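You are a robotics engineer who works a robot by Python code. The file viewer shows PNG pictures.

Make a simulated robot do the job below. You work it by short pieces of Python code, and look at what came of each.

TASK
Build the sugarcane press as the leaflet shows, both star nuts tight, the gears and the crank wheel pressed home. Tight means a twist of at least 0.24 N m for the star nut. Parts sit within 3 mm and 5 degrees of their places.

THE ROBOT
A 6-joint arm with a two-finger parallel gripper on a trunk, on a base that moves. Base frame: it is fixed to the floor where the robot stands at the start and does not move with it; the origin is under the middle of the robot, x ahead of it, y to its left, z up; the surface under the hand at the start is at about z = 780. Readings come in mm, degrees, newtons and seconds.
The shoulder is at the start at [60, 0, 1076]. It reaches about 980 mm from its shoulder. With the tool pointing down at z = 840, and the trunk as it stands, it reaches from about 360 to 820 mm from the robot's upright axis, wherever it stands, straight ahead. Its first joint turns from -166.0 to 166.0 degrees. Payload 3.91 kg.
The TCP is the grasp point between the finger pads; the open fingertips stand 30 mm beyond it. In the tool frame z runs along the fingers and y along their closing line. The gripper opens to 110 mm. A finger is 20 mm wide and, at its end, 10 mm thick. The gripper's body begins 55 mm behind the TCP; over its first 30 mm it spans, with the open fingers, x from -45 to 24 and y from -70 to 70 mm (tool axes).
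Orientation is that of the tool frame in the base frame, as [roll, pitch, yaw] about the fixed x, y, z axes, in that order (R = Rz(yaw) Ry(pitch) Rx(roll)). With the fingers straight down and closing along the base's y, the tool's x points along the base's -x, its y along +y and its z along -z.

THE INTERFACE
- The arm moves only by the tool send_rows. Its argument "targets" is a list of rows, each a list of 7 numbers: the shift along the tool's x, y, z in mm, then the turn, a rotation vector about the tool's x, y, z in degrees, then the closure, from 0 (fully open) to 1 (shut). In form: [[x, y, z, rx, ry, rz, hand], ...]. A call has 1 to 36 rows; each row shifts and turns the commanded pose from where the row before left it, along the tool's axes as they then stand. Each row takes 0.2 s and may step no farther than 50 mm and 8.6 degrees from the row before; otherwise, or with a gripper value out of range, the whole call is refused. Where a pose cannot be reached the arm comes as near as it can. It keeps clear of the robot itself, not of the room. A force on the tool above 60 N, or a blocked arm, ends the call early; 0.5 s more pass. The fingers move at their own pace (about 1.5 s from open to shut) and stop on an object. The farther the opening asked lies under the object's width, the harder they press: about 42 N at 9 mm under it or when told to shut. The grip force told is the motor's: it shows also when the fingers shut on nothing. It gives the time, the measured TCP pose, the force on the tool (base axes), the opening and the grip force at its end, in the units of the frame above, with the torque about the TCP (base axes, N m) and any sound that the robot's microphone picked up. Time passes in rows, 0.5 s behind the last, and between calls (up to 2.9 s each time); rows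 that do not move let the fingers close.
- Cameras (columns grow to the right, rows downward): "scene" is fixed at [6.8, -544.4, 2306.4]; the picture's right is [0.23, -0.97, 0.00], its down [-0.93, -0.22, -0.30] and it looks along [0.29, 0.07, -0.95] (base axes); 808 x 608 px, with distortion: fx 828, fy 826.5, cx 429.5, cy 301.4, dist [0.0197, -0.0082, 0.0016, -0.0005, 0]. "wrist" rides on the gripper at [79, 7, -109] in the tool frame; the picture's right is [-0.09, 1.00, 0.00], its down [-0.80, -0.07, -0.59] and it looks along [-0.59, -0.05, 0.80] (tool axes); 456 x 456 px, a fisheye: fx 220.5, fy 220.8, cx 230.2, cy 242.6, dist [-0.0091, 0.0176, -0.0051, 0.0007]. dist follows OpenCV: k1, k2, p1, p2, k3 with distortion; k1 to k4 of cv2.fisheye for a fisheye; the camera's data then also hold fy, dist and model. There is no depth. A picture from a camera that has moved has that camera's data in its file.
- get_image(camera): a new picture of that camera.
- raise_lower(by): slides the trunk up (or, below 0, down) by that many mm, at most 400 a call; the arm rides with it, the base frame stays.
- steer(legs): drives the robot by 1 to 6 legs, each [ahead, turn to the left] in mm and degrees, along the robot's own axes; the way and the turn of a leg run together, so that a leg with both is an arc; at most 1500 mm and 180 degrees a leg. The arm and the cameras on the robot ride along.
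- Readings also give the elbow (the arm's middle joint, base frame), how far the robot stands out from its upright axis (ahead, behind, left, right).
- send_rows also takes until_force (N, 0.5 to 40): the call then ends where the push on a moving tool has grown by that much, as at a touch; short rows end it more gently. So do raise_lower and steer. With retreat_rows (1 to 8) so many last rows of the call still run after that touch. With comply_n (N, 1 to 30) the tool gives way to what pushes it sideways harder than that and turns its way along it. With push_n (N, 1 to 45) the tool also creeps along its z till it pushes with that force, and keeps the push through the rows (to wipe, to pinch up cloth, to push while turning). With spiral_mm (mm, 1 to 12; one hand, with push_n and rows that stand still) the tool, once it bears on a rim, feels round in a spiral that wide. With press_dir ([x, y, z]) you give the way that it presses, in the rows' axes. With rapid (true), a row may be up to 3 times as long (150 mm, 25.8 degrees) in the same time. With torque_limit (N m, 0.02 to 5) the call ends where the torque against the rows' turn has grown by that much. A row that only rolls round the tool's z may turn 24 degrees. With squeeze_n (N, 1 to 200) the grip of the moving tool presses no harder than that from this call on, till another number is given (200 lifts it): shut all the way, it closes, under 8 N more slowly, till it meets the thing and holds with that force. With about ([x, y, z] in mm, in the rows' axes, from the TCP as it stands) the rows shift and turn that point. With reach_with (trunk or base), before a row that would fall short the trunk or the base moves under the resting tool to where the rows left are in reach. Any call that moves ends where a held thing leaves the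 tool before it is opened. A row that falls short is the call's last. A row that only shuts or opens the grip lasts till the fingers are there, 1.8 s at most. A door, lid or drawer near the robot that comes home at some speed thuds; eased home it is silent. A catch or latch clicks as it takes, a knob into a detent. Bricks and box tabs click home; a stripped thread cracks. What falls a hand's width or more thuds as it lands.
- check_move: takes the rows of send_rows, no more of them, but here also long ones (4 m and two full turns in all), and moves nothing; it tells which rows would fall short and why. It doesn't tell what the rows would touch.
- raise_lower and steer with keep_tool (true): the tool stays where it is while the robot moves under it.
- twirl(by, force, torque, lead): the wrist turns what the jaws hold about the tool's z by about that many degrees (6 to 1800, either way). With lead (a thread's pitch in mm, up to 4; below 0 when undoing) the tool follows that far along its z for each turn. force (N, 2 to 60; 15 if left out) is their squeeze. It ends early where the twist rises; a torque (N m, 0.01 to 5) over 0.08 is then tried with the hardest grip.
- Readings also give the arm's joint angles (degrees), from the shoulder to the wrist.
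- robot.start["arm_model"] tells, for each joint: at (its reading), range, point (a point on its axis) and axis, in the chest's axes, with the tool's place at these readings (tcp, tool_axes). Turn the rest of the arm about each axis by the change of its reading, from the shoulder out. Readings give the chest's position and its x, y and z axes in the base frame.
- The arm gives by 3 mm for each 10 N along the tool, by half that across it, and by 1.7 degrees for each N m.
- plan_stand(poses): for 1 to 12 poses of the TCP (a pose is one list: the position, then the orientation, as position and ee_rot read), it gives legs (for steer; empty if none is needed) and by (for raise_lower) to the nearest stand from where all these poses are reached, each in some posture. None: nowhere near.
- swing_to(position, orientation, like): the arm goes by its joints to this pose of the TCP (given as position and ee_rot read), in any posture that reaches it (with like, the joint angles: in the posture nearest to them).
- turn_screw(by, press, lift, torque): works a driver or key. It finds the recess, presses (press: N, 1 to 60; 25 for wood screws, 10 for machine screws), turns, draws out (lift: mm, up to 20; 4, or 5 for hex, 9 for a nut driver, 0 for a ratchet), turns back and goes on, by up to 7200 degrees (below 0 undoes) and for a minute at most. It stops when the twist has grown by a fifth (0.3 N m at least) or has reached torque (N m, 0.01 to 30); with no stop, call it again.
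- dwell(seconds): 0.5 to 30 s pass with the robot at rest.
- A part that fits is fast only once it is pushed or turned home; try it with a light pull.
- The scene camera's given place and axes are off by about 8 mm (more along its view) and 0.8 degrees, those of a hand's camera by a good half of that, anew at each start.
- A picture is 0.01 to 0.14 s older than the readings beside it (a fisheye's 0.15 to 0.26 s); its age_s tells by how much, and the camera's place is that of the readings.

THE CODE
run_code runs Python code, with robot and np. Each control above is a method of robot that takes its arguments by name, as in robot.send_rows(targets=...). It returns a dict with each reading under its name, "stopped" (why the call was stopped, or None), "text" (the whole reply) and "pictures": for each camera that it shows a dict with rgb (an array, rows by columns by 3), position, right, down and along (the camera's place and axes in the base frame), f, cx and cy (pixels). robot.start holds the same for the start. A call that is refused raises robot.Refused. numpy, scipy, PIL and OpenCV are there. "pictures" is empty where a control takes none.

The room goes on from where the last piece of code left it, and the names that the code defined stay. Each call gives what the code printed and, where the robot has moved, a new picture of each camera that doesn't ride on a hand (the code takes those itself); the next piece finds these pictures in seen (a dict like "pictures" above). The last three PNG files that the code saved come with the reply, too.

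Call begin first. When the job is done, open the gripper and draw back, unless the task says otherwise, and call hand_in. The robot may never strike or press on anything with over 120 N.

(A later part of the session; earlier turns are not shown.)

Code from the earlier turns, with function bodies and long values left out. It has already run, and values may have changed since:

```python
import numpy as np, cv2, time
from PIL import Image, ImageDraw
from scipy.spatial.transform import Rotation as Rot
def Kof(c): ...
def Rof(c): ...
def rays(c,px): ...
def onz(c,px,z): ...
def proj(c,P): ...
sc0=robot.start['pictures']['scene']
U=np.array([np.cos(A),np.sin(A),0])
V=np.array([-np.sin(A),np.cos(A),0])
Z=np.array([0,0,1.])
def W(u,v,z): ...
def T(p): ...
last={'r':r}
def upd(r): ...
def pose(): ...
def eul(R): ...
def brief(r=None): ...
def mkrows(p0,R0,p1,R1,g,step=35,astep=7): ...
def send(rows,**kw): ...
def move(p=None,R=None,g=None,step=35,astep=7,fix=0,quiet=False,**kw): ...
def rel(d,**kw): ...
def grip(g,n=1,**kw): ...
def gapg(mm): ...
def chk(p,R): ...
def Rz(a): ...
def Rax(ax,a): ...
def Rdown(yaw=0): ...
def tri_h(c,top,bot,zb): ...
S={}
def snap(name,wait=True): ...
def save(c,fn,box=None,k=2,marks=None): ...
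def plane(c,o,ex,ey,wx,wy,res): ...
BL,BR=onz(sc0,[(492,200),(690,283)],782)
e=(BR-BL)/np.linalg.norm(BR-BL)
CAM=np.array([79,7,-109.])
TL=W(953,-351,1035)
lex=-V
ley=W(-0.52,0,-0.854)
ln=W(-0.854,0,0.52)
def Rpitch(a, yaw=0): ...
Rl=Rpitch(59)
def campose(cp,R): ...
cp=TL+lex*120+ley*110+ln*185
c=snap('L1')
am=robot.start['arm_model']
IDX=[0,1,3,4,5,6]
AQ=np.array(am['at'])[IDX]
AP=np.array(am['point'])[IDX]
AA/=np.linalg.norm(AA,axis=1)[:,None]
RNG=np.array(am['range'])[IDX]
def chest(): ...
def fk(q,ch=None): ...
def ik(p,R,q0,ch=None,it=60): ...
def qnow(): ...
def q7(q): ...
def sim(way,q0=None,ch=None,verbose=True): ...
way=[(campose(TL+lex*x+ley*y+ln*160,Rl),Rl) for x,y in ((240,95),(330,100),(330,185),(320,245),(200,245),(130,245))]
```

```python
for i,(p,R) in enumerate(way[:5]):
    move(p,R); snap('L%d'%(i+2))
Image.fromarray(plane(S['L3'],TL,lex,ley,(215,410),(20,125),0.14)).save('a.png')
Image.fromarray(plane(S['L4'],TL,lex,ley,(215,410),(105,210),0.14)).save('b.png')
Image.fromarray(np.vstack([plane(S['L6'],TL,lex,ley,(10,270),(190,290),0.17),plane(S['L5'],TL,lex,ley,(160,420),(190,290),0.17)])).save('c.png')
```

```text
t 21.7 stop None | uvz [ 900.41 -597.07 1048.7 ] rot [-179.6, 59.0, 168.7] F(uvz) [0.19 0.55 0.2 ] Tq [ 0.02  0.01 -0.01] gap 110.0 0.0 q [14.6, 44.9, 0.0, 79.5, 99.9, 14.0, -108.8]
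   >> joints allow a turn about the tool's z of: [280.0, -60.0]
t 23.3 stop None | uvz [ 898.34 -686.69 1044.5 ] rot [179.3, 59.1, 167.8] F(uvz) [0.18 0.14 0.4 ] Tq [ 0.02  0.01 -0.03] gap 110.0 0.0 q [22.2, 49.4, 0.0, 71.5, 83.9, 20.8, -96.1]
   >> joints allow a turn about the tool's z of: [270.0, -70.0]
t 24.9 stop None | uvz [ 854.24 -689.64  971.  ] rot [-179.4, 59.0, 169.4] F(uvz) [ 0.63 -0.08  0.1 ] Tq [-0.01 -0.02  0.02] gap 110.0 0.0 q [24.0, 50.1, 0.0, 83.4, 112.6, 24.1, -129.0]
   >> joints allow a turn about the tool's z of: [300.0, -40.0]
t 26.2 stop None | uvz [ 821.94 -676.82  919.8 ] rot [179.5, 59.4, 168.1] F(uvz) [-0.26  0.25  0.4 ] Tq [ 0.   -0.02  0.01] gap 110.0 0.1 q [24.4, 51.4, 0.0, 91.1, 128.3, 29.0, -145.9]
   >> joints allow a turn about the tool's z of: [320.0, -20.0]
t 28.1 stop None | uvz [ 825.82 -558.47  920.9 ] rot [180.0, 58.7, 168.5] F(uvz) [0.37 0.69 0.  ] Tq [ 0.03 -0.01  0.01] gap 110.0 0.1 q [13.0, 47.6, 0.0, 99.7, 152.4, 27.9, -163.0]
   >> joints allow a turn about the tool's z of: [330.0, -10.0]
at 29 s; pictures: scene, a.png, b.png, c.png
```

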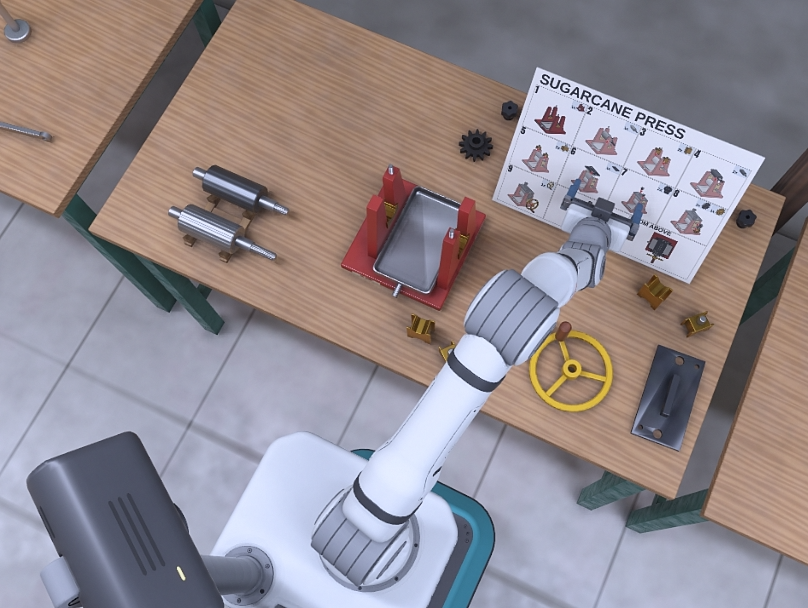

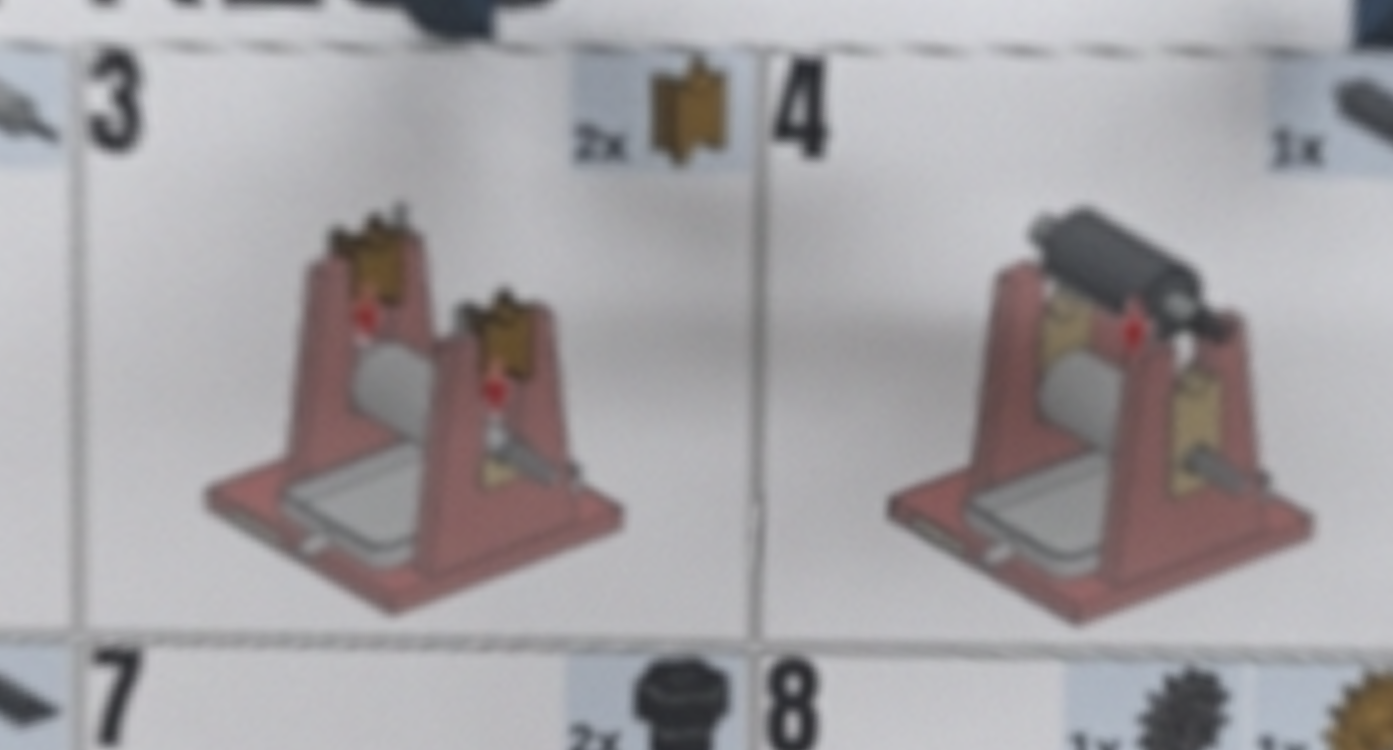

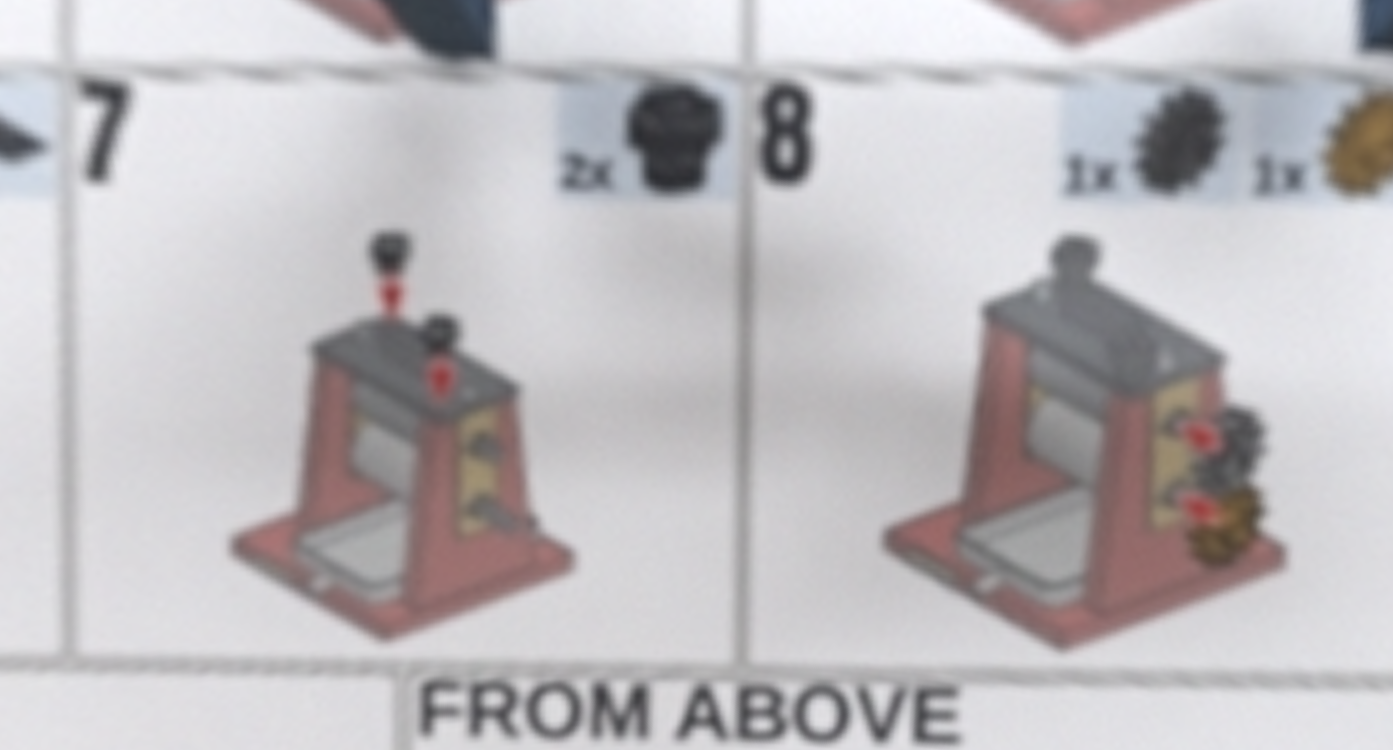

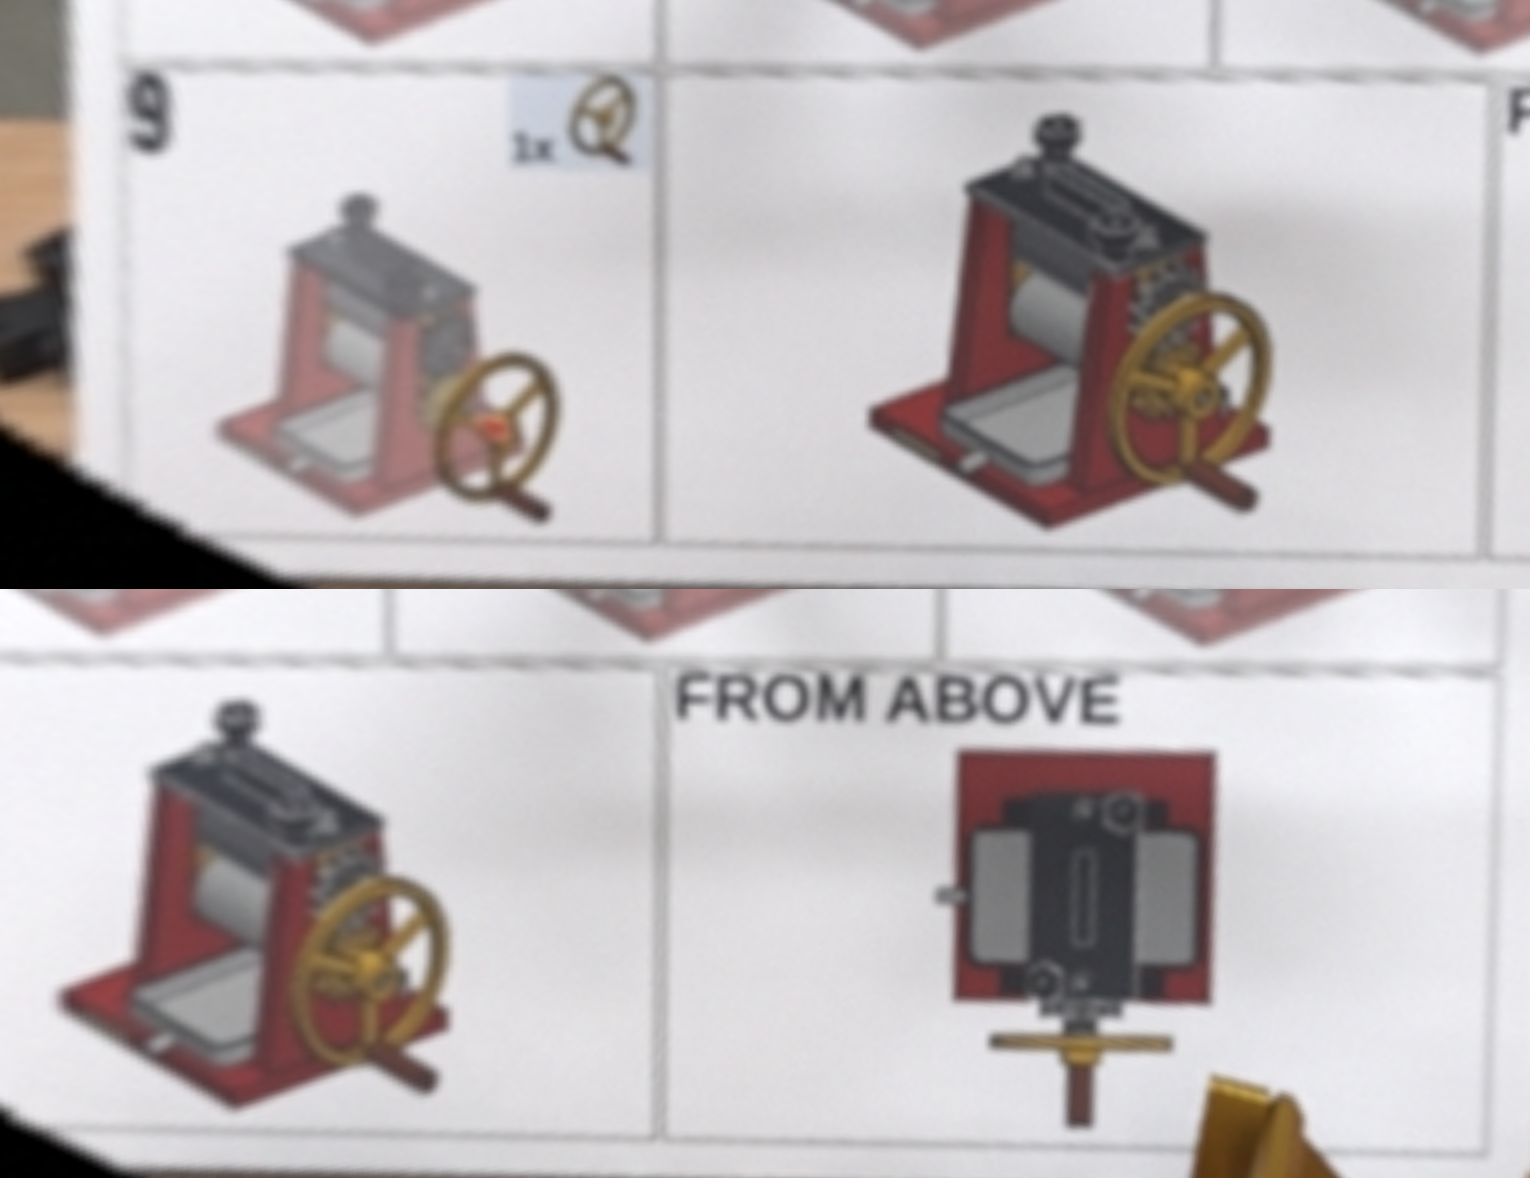

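```python
way=[(W(780,-640,1000),Rl),(W(720,-680,1080),Rl),(W(640,-640,1080),Rdown())]
ok,q=sim(way)
if ok:
    for p,R in way: move(p,R)
c=snap('p1'); save(c,'a.png')
```

```text
[ 780. -640. 1000.] q [  23.   38.  103.  129.   27. -145.] min|q5| 27.0 err 0.0 
[ 720. -680. 1080.] q [  30.   26.  108.  108.   28. -128.] min|q5| 27.0 err 0.0 
[ 640. -640. 1080.] q [ 21.  28.  88.   0.  64. -23.] min|q5| 23.0 err 0.0 
t 30.1 stop None | uvz [ 779.74 -638.97 1000.3 ] rot [180.0, 58.7, 168.6] F(uvz) [-0.02 -0.92  0.8 ] Tq [ 0.01 -0.01  0.  ] gap 110.0 0.1 q [22.6, 37.7, 0.0, 103.3, 128.2, 26.7, -144.7]
   >> joints allow a turn about the tool's z of: [320.0, -20.0]
t 31.3 stop None | uvz [ 718.45 -684.3  1079.5 ] rot [179.6, 59.2, 168.0] F(uvz) [-0.06  0.29  0.3 ] Tq [-0.01  0.02 -0.04] gap 110.0 0.1 q [30.3, 26.5, 0.0, 107.9, 107.6, 28.6, -127.4]
   >> joints allow a turn about the tool's z of: [300.0, -40.0]
t 33.6 stop None | uvz [ 640.18 -637.16 1081.1 ] rot [-179.3, 0.3, 168.3] F(uvz) [-0.57  0.29  0.  ] Tq [ 0.04 -0.01  0.  ] gap 110.0 0.0 q [20.9, 27.6, 0.0, 88.3, -0.5, 63.6, -22.3]
   >> joints allow a turn about the tool's z of: [190.0, -150.0]
at 34 s; pictures: scene, a.png
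```

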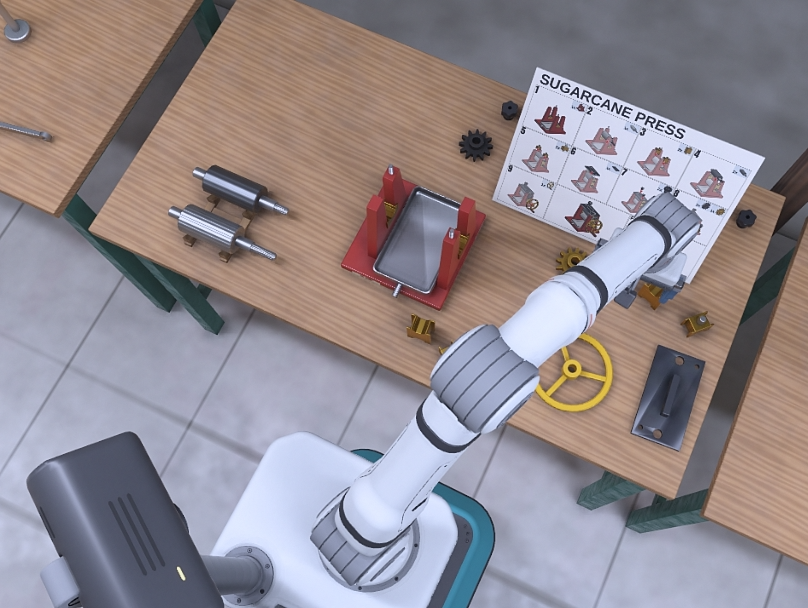

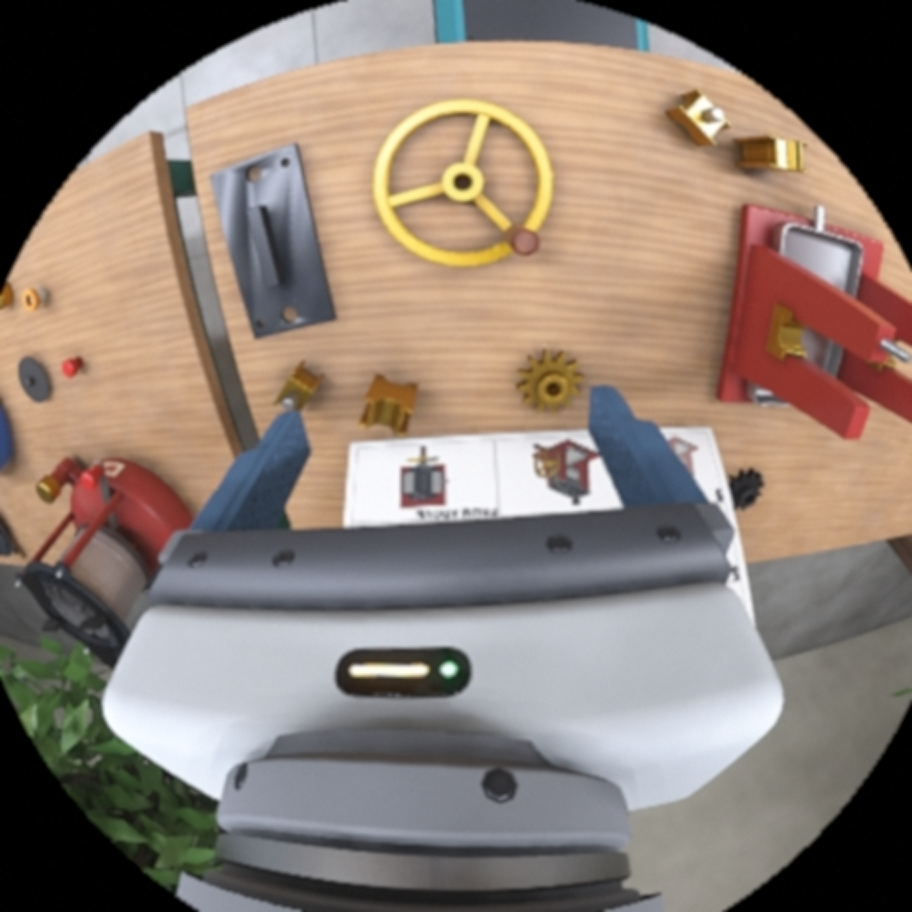

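```python
def go(way,**kw):
    ok,q=sim(way,verbose=False)
    if not ok:
        sim(way); raise RuntimeError('path not ok')
    for p,R in way:
        r=move(p,R,**kw)
        if r['stopped']: raise RuntimeError('stopped '+str(r['stopped']))
    return r
views=[((620,-640,930),Rdown(0)),((600,-660,930),Rdown(-60)),((570,-690,940),Rdown(-120)),((600,-620,990),Rax(U,15)@Rdown(-140)),((640,-600,940),Rax(V,12)@Rdown(-40)),((600,-580,930),Rdown(50)),((560,-570,930),Rdown(100)),((540,-600,950),Rax(V,-12)@Rdown(140)),((580,-620,990),Rax(U,-15)@Rdown(70)),((660,-720,950),Rpitch(20)),((560,-500,930),Rdown(0))]
for i,(p,R) in enumerate(views):
    go([(W(*p),R)],quiet=True); snap('c%d'%i)
brief()
ims=[S['c%d'%i]['rgb'][:300] for i in range(11)]+[S['p1']['rgb'][:300]]
Image.fromarray(np.vstack([np.hstack(ims[i:i+3]) for i in range(0,12,3)])).save('a.png')
```

```text
[ 540. -600.  950.] q [  24.   22.  124.   13.   24. -177.] min|q5| 24.0 err 0.0 LIMIT [5]
Traceback (most recent call last):
  File "code10", line 12, in <module>
    go([(W(*p),R)],quiet=True); snap('c%d'%i)
    ~~^^^^^^^^^^^^^^^^^^^^^^^^
  File "code10", line 5, in go
    sim(way); raise RuntimeError('path not ok')
              ^^^^^^^^^^^^^^^^^^^^^^^^^^^^^^^^^
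RuntimeError: path not ok
at 54 s; pictures: scene
```

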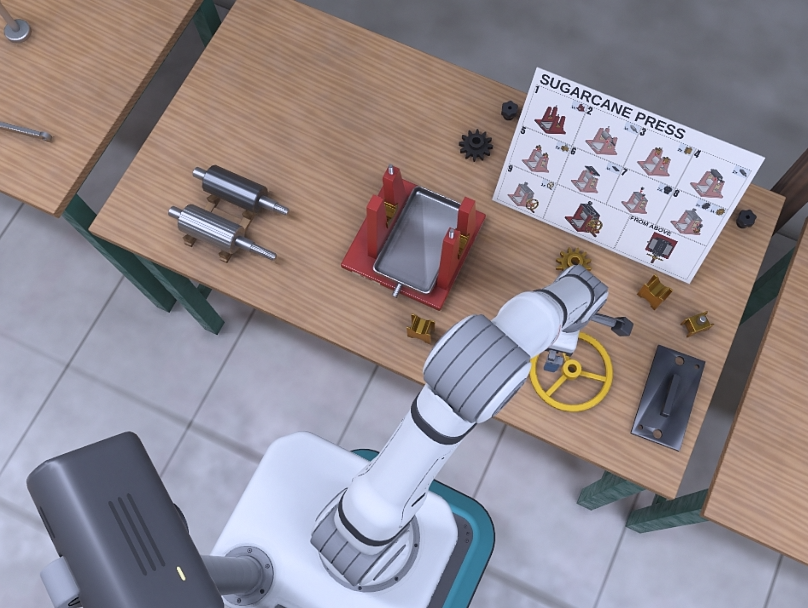

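```python
views[7]=((540,-600,950),Rax(V,12)@Rdown(125))
for i,(p,R) in list(enumerate(views))[7:]:
    go([(W(*p),R)],quiet=True); snap('c%d'%i)
brief()
ims=[S['c%d'%i]['rgb'][:300] for i in range(11)]+[S['p1']['rgb'][:300]]
Image.fromarray(np.vstack([np.hstack(ims[i:i+3]) for i in range(0,12,3)])).save('a.png')
```

```text
t 63.6 stop None | uvz [ 558.86 -498.79  931.3 ] rot [-179.9, -0.2, 168.4] F(uvz) [-0.32  0.14  0.26] Tq [ 0.01 -0.02  0.04] gap 110.0 0.0 q [8.5, 26.1, 0.0, 119.1, -0.2, 35.0, -10.1]
at 64 s; pictures: scene, a.png
```

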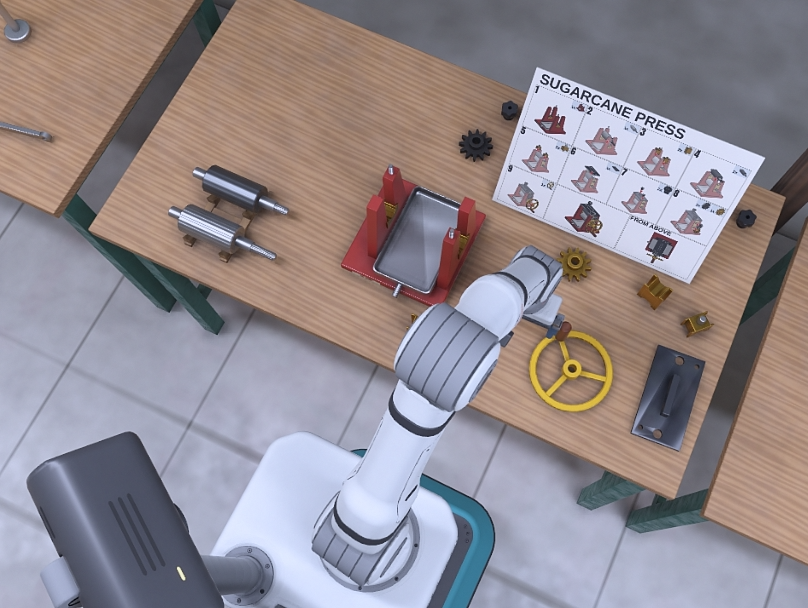

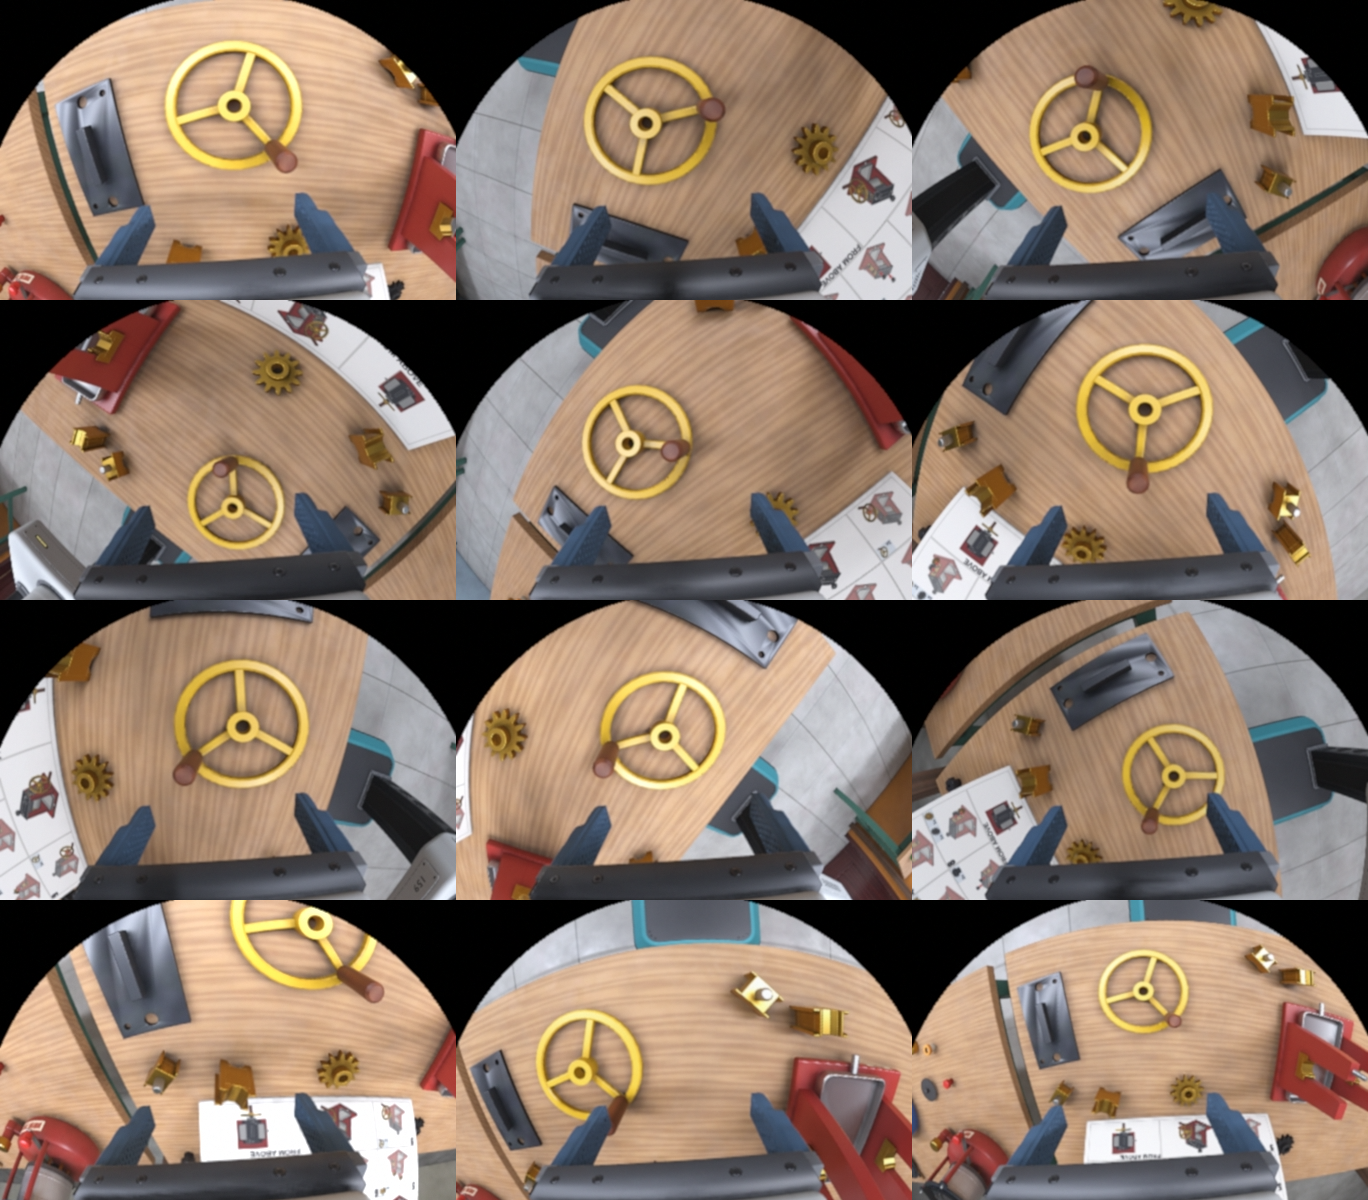

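```python
from scipy.optimize import least_squares
from scipy import ndimage as ndi
# nominal mount
ts=[];Rs=[]
for k,c in S.items():
    ts.append(c['tR'].T@(c['position']-c['tp'])); Rs.append(c['tR'].T@Rof(c))
t_nom=np.mean(ts,0); R_nom=Rot.from_matrix(np.array(Rs)).mean().as_matrix()
print(t_nom,np.std(ts,0)); print(R_nom)
for c in S.values():
    if 'pos0' not in c: c['pos0']=np.array(c['position']); c['R0']=Rof(c)
HE=np.zeros(6)
def cam(c,he=None,d=None):
    he=HE if he is None else he
    if 'pos0' not in c: c['pos0']=np.array(c['position']); c['R0']=Rof(c)
    o=dict(c); Rt=c['R0']@R_nom.T
    p=c['pos0']+Rt@he[:3]; R=Rt@Rot.from_rotvec(np.radians(he[3:6])).as_matrix()@R_nom
    if d is None: d=c.get('d')
    if d is not None: p=p+d[:3]; R=Rot.from_rotvec(np.radians(d[3:])).as_matrix()@R
    o['position']=p; o['right'],o['down'],o['along']=R.T
    return o
yy,xx=np.mgrid[:456,:456]
valid=(np.hypot(xx-230.2,yy-242.6)<236)&(yy<250-(xx-228)*0.05)&(xx>2)&(xx<453)&(yy>2)
fm=np.zeros((456,456),np.uint8)
cv2.fillPoly(fm,[np.array([(136,200),(157,200),(160,228),(142,275),(70,275),(110,228)]),np.array([(290,188),(312,188),(345,228),(375,255),(308,265),(290,218)])],1)
valid&=fm==0
names=['c%d'%i for i in range(11)]+['p1','p0']
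ims=[]
for n in names[:12]:
    ims.append(plane(cam(S[n]),W(0,0,800),-V,-U,(560,700),(-610,-470),0.4))
Image.fromarray(np.vstack([np.hstack(ims[i:i+4]) for i in range(0,12,4)])).save('a.png')
```

```text
[  79.15    6.65 -108.12] [1.15 0.83 0.83]
[[-0.09 -0.8  -0.59]
 [ 1.   -0.07 -0.05]
 [ 0.   -0.59  0.8 ]]
at 64 s; pictures: a.png
```

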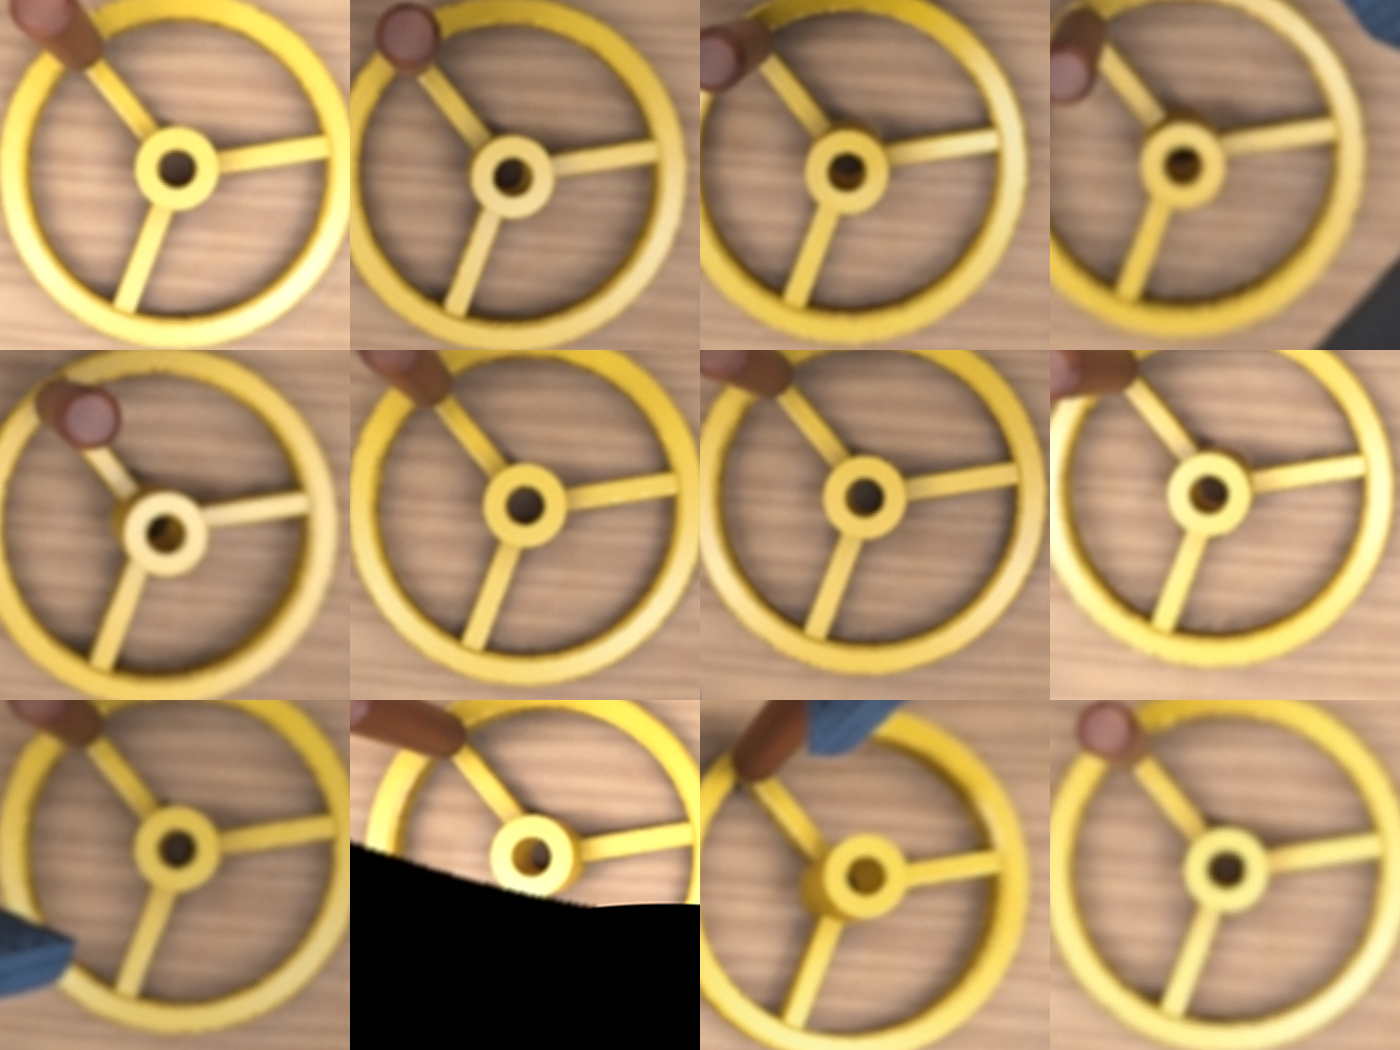

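```python
for k,c in S.items():
    print(k,c['tR'].T@(c['pos0']-c['tp'])-t_nom, np.degrees(Rot.from_matrix(c['tR'].T@c['R0']@R_nom.T).as_rotvec()))
obs={}
for n,im in zip(names[:12],ims):
    g=im[...,1].astype(np.float32)
    Y,X=np.mgrid[-34:35,-34:35]; rr=np.hypot(X,Y); tp=ndi.gaussian_filter((rr>19).astype(np.float32),2); tp=(tp-tp[rr<33].mean())*(rr<33)
    g=np.maximum(g,np.percentile(g[130:220,120:220],25))
    m=cv2.filter2D(g,-1,tp); m[:120]=0;m[230:]=0;m[:,:110]=0;m[:,230:]=0
    iy,ix=np.unravel_index(m.argmax(),m.shape)
    dx=.5*(m[iy,ix-1]-m[iy,ix+1])/(m[iy,ix-1]-2*m[iy,ix]+m[iy,ix+1]); dy=.5*(m[iy-1,ix]-m[iy+1,ix])/(m[iy-1,ix]-2*m[iy,ix]+m[iy+1,ix])
    P=W(610-(iy+dy)*.4,-560-(ix+dx)*.4,800); obs[n]=proj(cam(S[n]),P)[0]; print(n,ix,iy,T(P))
def res(x):
    return np.r_[np.concatenate([proj(cam(S[n],x[:6]),x[6:9])[0]-o for n,o in obs.items()]),x[:3]/8,x[3:6]/0.8]
f=least_squares(res,np.r_[np.zeros(6),W(540,-625,800)]); print(f.x[:6],T(f.x[6:9]),f.fun.round(2))
```

```text
p0 [-1.6  -0.08  0.42] [-0.11  0.02  0.12]
L1 [-0.43 -0.23 -0.8 ] [-0.    0.06  0.07]
L2 [-0.32 -0.33  0.96] [ 0.02 -0.01 -0.03]
L3 [-0.84 -1.06  0.51] [-0.06 -0.08  0.  ]
L4 [ 1.27  1.   -0.5 ] [-0.09 -0.11 -0.13]
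L5 [-0.29 -1.58  0.82] [0.15 0.13 0.12]
L6 [ 1.77  0.14 -2.06] [-0.   -0.02  0.05]
p1 [-0.01 -0.69  0.53] [-0.13  0.08 -0.13]
c0 [-1.71 -1.18 -0.48] [-0.19 -0.03 -0.07]
c1 [-1.96  1.62  1.05] [ 0.07 -0.11  0.07]
c2 [-0.08  0.16  0.26] [-0.1  -0.    0.14]
c3 [1.72 0.38 0.78] [-0.01  0.1   0.  ]
c4 [-0.18  0.15 -0.04] [ 0.11 -0.09  0.05]
c5 [ 0.15 -0.34 -0.72] [0.06 0.04 0.07]
c6 [1.04 0.99 0.31] [ 0.04  0.01 -0.05]
c7 [ 2.29 -0.74 -0.66] [ 0.05 -0.09 -0.08]
c8 [ 0.21 -0.11 -0.69] [ 0.17 -0.08 -0.07]
c9 [-0.4   0.58  1.14] [ 0.08  0.05 -0.13]
c10 [-0.63  1.32 -0.82] [-0.07  0.13 -0.03]
c0 177 169 [ 542.51 -630.64  800.  ]
c1 162 177 [ 539.13 -624.92  800.  ]
c2 147 172 [ 541.15 -618.6   800.  ]
c3 133 165 [ 543.91 -613.09  800.  ]
c4 165 184 [ 536.48 -626.07  800.  ]
c5 175 156 [ 547.78 -629.94  800.  ]
c6 164 148 [ 550.97 -625.8   800.  ]
c7 158 144 [ 552.26 -623.39  800.  ]
c8 177 149 [ 550.44 -630.74  800.  ]
c9 182 157 [ 547.33 -632.7   800.  ]
c10 165 176 [ 539.67 -626.19  800.  ]
p1 176 170 [ 542.17 -630.47  800.  ]
[-0.34  5.47 -9.26 -0.26 -0.33 -0.45] [ 544.26 -623.96  801.31] [-0.05 -0.05 -0.39 -0.79  0.49 -0.29  0.21  0.57  0.93  0.46 -0.14  0.29 -0.8   0.4   0.95  0.45 -0.42 -0.33  0.19 -0.53 -0.4  -0.08 -0.4  -0.02
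 -0.04  0.68 -1.16 -0.32 -0.41 -0.56]
at 64 s; pictures: none, as the robot has not moved
```

```python
HE=f.x[:6].copy()
def woodmask(c):
    im=cv2.GaussianBlur(c['rgb'],(0,0),0.8).astype(float)+1
    r,g,b=im[...,0],im[...,1],im[...,2]
    m=(g/r>0.69)&(g/r<0.88)&(b/g>0.70)&(b/g<0.93)&(r>90)&(r<253)&(b/r<0.80)
    m=ndi.binary_opening(m,iterations=2); m=ndi.binary_erosion(m,iterations=3)
    return m&valid
UR=(415,1000); VR=(-870,330); RES=1.0
gu,gv=np.meshgrid(np.arange(*UR,RES),np.arange(*VR,RES),indexing='ij')
def ortho(c,z0,cc=None):
    cc=cc or cam(c)
    P=gu[...,None]*U+gv[...,None]*V+z0*Z
    px=proj(cc,P.reshape(-1,3)).reshape(*gu.shape,2).astype(np.float32)
    if 'wm' not in c: c['wm']=woodmask(c)
    g=cv2.remap(np.log(c['rgb'].astype(np.float32).mean(2)+5),px[...,0],px[...,1],cv2.INTER_CUBIC)
    m=cv2.remap(c['wm'].astype(np.uint8),px[...,0],px[...,1],cv2.INTER_NEAREST)>0
    d=P-cc['position']; dist=np.linalg.norm(d,axis=2); m&=(dist*dist/np.abs(d[...,2]))/220<3.0
    mf=m.astype(np.float32)
    bl=lambda s: cv2.GaussianBlur(g*mf,(0,0),s)/np.maximum(cv2.GaussianBlur(mf,(0,0),s),1e-3)
    return (bl(1.5)-bl(6))*mf, ndi.binary_erosion(m,iterations=3)
def match(Oa,Ob,h=22,stride=30,sr=5):
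    (a,ma),(b,mb)=Oa,Ob; out=[]
    m=ma&mb; fr=cv2.boxFilter(m.astype(np.float32),-1,(2*h+1,2*h+1))
    for i in range(h+sr,a.shape[0]-h-sr-1,stride):
        for j in range(h+sr,a.shape[1]-h-sr-1,stride):
            if fr[i,j]<0.8: continue
            mm=m[i-h:i+h+1,j-h:j+h+1]
            t=a[i-h:i+h+1,j-h:j+h+1]*mm
            cc=cv2.matchTemplate(b[i-h-sr:i+h+sr+1,j-h-sr:j+h+sr+1],t.astype(np.float32),cv2.TM_CCORR_NORMED,mask=mm.astype(np.float32))
            cc=np.nan_to_num(cc); y,x=np.unravel_index(cc.argmax(),cc.shape)
            if cc[y,x]<0.85 or y in(0,2*sr) or x in (0,2*sr): continue
            g=np.array([cc[y+1,x]-cc[y-1,x],cc[y,x+1]-cc[y,x-1]])/2
            H=-np.array([[cc[y+1,x]+cc[y-1,x]-2*cc[y,x],(cc[y+1,x+1]+cc[y-1,x-1]-cc[y+1,x-1]-cc[y-1,x+1])/4],[0,cc[y,x+1]+cc[y,x-1]-2*cc[y,x]]]); H[1,0]=H[0,1]
            if np.linalg.eigvalsh(H).min()<=1e-4: continue
            d=np.linalg.solve(H,g)
            if np.abs(d).max()>1.5: continue
            d+=[y-sr,x-sr]
            out.append((gu[i,j],gv[i,j],d[0]*RES,d[1]*RES,np.linalg.cholesky(H/(1.02-cc[y,x]))))
    return out
def pairs_of(names,z0):
    O={n:ortho(S[n],z0) for n in names}; PR=[]
    for a in range(len(names)):
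        for b in range(a+1,len(names)):
            o=match(O[names[a]],O[names[b]])
            if len(o)<3: continue
            Pa=np.array([W(x[0],x[1],z0) for x in o]); Pb=np.array([W(x[0]+x[2],x[1]+x[3],z0) for x in o])
            ca,cb=cam(S[names[a]]),cam(S[names[b]])
            PR.append((names[a],names[b],(Pa-ca['position'])@Rof(ca),(Pb-cb['position'])@Rof(cb),np.array([x[4] for x in o])))
    return PR,O
def hit(cc,d,z0):
    d=d@Rof(cc).T; return cc['position']+d*((z0-cc['position'][2])/d[:,2])[:,None]
def bundle(names,PR,z0,sp=0.7,sa=0.08):
    def res(x):
        C={n:cam(S[n],x[:6],x[7+6*i:13+6*i]) for i,n in enumerate(names)}; o=[]
        for a,b,da,db,L in PR:
            e=T(hit(C[a],da,x[6])-hit(C[b],db,x[6]))[:,:2]; o.append(np.einsum('nij,ni->nj',L,e).ravel()*1.5)
        o=np.concatenate(o); o=np.sign(o)*np.sqrt(np.log1p(o*o))
        return np.r_[o,x[:3]/8,x[3:6]/.8,(x[7:].reshape(-1,6)/[sp,sp,sp,sa,sa,sa]).ravel()]
    x0=np.r_[HE,z0,np.concatenate([S[n].get('d',np.zeros(6)) for n in names])]
    return least_squares(res,x0,max_nfev=15)
z0=780.
t0=time.time()
for it in range(3):
    PR,O=pairs_of(names,z0); f=bundle(names,PR,z0)
    HE=f.x[:6].copy(); z0=f.x[6]
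    for i,n in enumerate(names): S[n]['d']=f.x[7+6*i:13+6*i].copy()
    print(len(PR),sum(len(p[2]) for p in PR),HE,z0,np.sqrt(np.mean(f.fun**2)),time.time()-t0)
for n in names:
    c=S[n]; dr=c['tp']+c['tR']@t_nom-c['pos0']; da=np.degrees(Rot.from_matrix(c['tR']@R_nom@c['R0'].T).as_rotvec())
    print(n,c['d'],'reading-cam',dr,da)
sm=sum(O[n][0]*O[n][1] for n in names)/np.maximum(1,sum(O[n][1]*1. for n in names))
Image.fromarray(np.clip(128+sm*1500,0,255).astype(np.uint8)).save('a.png')
```

```text
76 2039 [ -2.73   6.19 -11.88  -0.1    0.1   -0.13] 781.6569043869926 0.2981134202776107 26.66485285758972
77 2746 [ -2.77   6.2  -11.96  -0.1    0.11  -0.09] 781.6803416056225 0.28971324914050867 48.636701345443726
77 2731 [ -2.77   6.21 -11.97  -0.1    0.1   -0.09] 781.6569747821195 0.28910744131521077 72.73004364967346
c0 [-0.11  0.47 -0.27 -0.03  0.07 -0.02] reading-cam [-1.45  1.5  -0.47] [-0.18  0.06 -0.07]
c1 [-0.23  1.2   1.2   0.08  0.03  0.09] reading-cam [-2.17  1.35  1.04] [ 0.13 -0.03  0.07]
c2 [ 0.65  0.25 -0.68  0.01  0.03 -0.01] reading-cam [-0.07  0.16  0.26] [0.07 0.08 0.14]
c3 [-0.35 -0.44 -0.05  0.02 -0.01 -0.03] reading-cam [-1.73 -0.65  0.54] [-0.04  0.09  0.02]
c4 [ 0.7   0.11  0.11  0.09 -0.05  0.17] reading-cam [-0.23  0.05  0.01] [ 0.15 -0.03  0.02]
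c5 [ 0.17 -0.06 -0.92  0.03  0.    0.06] reading-cam [-0.1   0.36 -0.72] [0.07 0.01 0.07]
c6 [ 0.86 -0.26  0.35  0.07 -0.01  0.08] reading-cam [1.02 1.01 0.31] [ 0.01  0.04 -0.05]
c7 [-1.31  0.91  0.15 -0.08  0.1   0.04] reading-cam [-1.68  1.82 -0.24] [-0.12  0.02 -0.05]
c8 [-0.31 -0.69 -0.62 -0.02  0.02  0.  ] reading-cam [-0.02  0.06 -0.73] [ 0.02  0.16 -0.11]
c9 [-1.13 -0.34  0.75  0.06 -0.05 -0.17] reading-cam [-0.87 -0.42  0.93] [ 0.11 -0.07 -0.09]
c10 [ 0.51 -0.68 -0.34 -0.07 -0.05 -0.03] reading-cam [-0.88 -1.16 -0.82] [-0.1  -0.11 -0.03]
p1 [ 0.58 -0.06  0.12 -0.05 -0.03 -0.15] reading-cam [0.12 0.68 0.53] [-0.15 -0.06 -0.12]
p0 [-0.02 -0.41  0.2  -0.04  0.01 -0.02] reading-cam [-1.54  0.45  0.42] [-0.11  0.    0.12]
at 64 s; pictures: a.png
```

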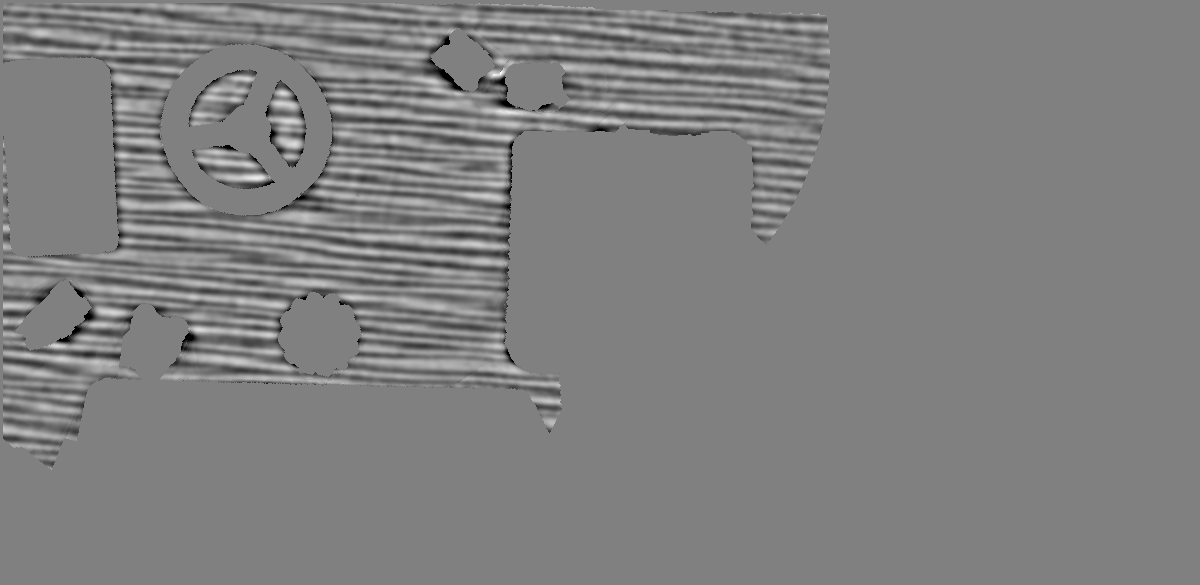

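```python
def toolcam():
    R=Rot.from_rotvec(np.radians(HE[3:])).as_matrix()@R_nom
    o=dict(S['c0']); o['position']=t_nom+HE[:3]; o['right'],o['down'],o['along']=R.T; return o
tips=[(x,y,30) for x in(-10,10) for y in (-65,-55,55,65)]
save(S['c6'],'a.png',(110,170,350,270),6,proj(toolcam(),tips))
go([(W(600,-480,850),Rdown())],g=1.0)
grip(1.0)
c=snap('sh'); save(c,'b.png',(150,160,300,270),8,proj(toolcam(),[(x,y,30) for x in(-10,10) for y in (-10,0,10)]))
move(W(600,-480,820),Rdown())
r=rel((0,0,-16),step=1,until_force=3)
r=upd(robot.dwell(seconds=0.5)); brief()
r=rel((0,0,40))
```

```text
t 65.2 stop None | uvz [ 600.2  -479.26  850.8 ] rot [180.0, 0.4, 168.4] F(uvz) [0.39 0.59 0.7 ] Tq [-0.07  0.03  0.03] gap 6.3 0.0 q [5.6, 38.8, 0.0, 113.0, 0.1, 27.8, -7.3]
   >> joints allow a turn about the tool's z of: [180.0, -160.0]
t 65.4 stop None | uvz [ 600.32 -479.34  850.8 ] rot [180.0, 0.4, 168.3] F(uvz) [-0.25 -0.63 -0.32] Tq [0.01 0.   0.  ] gap 0.1 31.6 q [5.6, 38.8, 0.0, 113.0, 0.1, 27.8, -7.3]
   >> joints allow a turn about the tool's z of: [180.0, -160.0]
t 66.6 stop None | uvz [ 600.56 -480.51  819.9 ] rot [-179.8, -0.2, 168.8] F(uvz) [ 0.53  0.41 -0.2 ] Tq [0.01 0.02 0.01] gap 0.1 30.9 q [5.6, 42.8, 0.0, 112.2, -0.5, 25.2, -7.2]
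   >> joints allow a turn about the tool's z of: [180.0, -160.0]
t 69.1 stop stopped in row 10: the force on the tool changed by as much as was asked; the commanded pose now lies on the row's line, as far along as the tool got | uvz [ 599.47 -479.2   810.6 ] rot [-179.8, -0.2, 168.8] F(uvz) [-0.16 -0.24  1.  ] Tq [0.   0.03 0.  ] gap 0.1 30.6 q [5.5, 43.9, 0.0, 112.2, -0.5, 24.0, -7.2]
   >> joints allow a turn about the tool's z of: [180.0, -160.0] | stopped in row 10: the force on the tool changed by as much as was asked; the commanded pose now lies on the row's line, as far along as the tool got
t 69.6 stop None | uvz [ 599.47 -479.2   810.7 ] rot [-179.8, -0.2, 168.8] F(uvz) [-0.18 -0.29  1.19] Tq [0.   0.   0.03] gap 0.1 30.8 q [5.5, 43.9, 0.0, 112.2, -0.5, 24.1, -7.1]
t 70.4 stop None | uvz [ 597.5  -481.54  851.3 ] rot [-179.8, -0.1, 168.8] F(uvz) [0.1  0.53 0.3 ] Tq [-0.01 -0.02 -0.03] gap 0.1 30.8 q [5.7, 38.7, 0.0, 113.3, -0.5, 28.1, -7.3]
   >> joints allow a turn about the tool's z of: [180.0, -160.0]
at 70 s; pictures: scene, a.png, b.png
```

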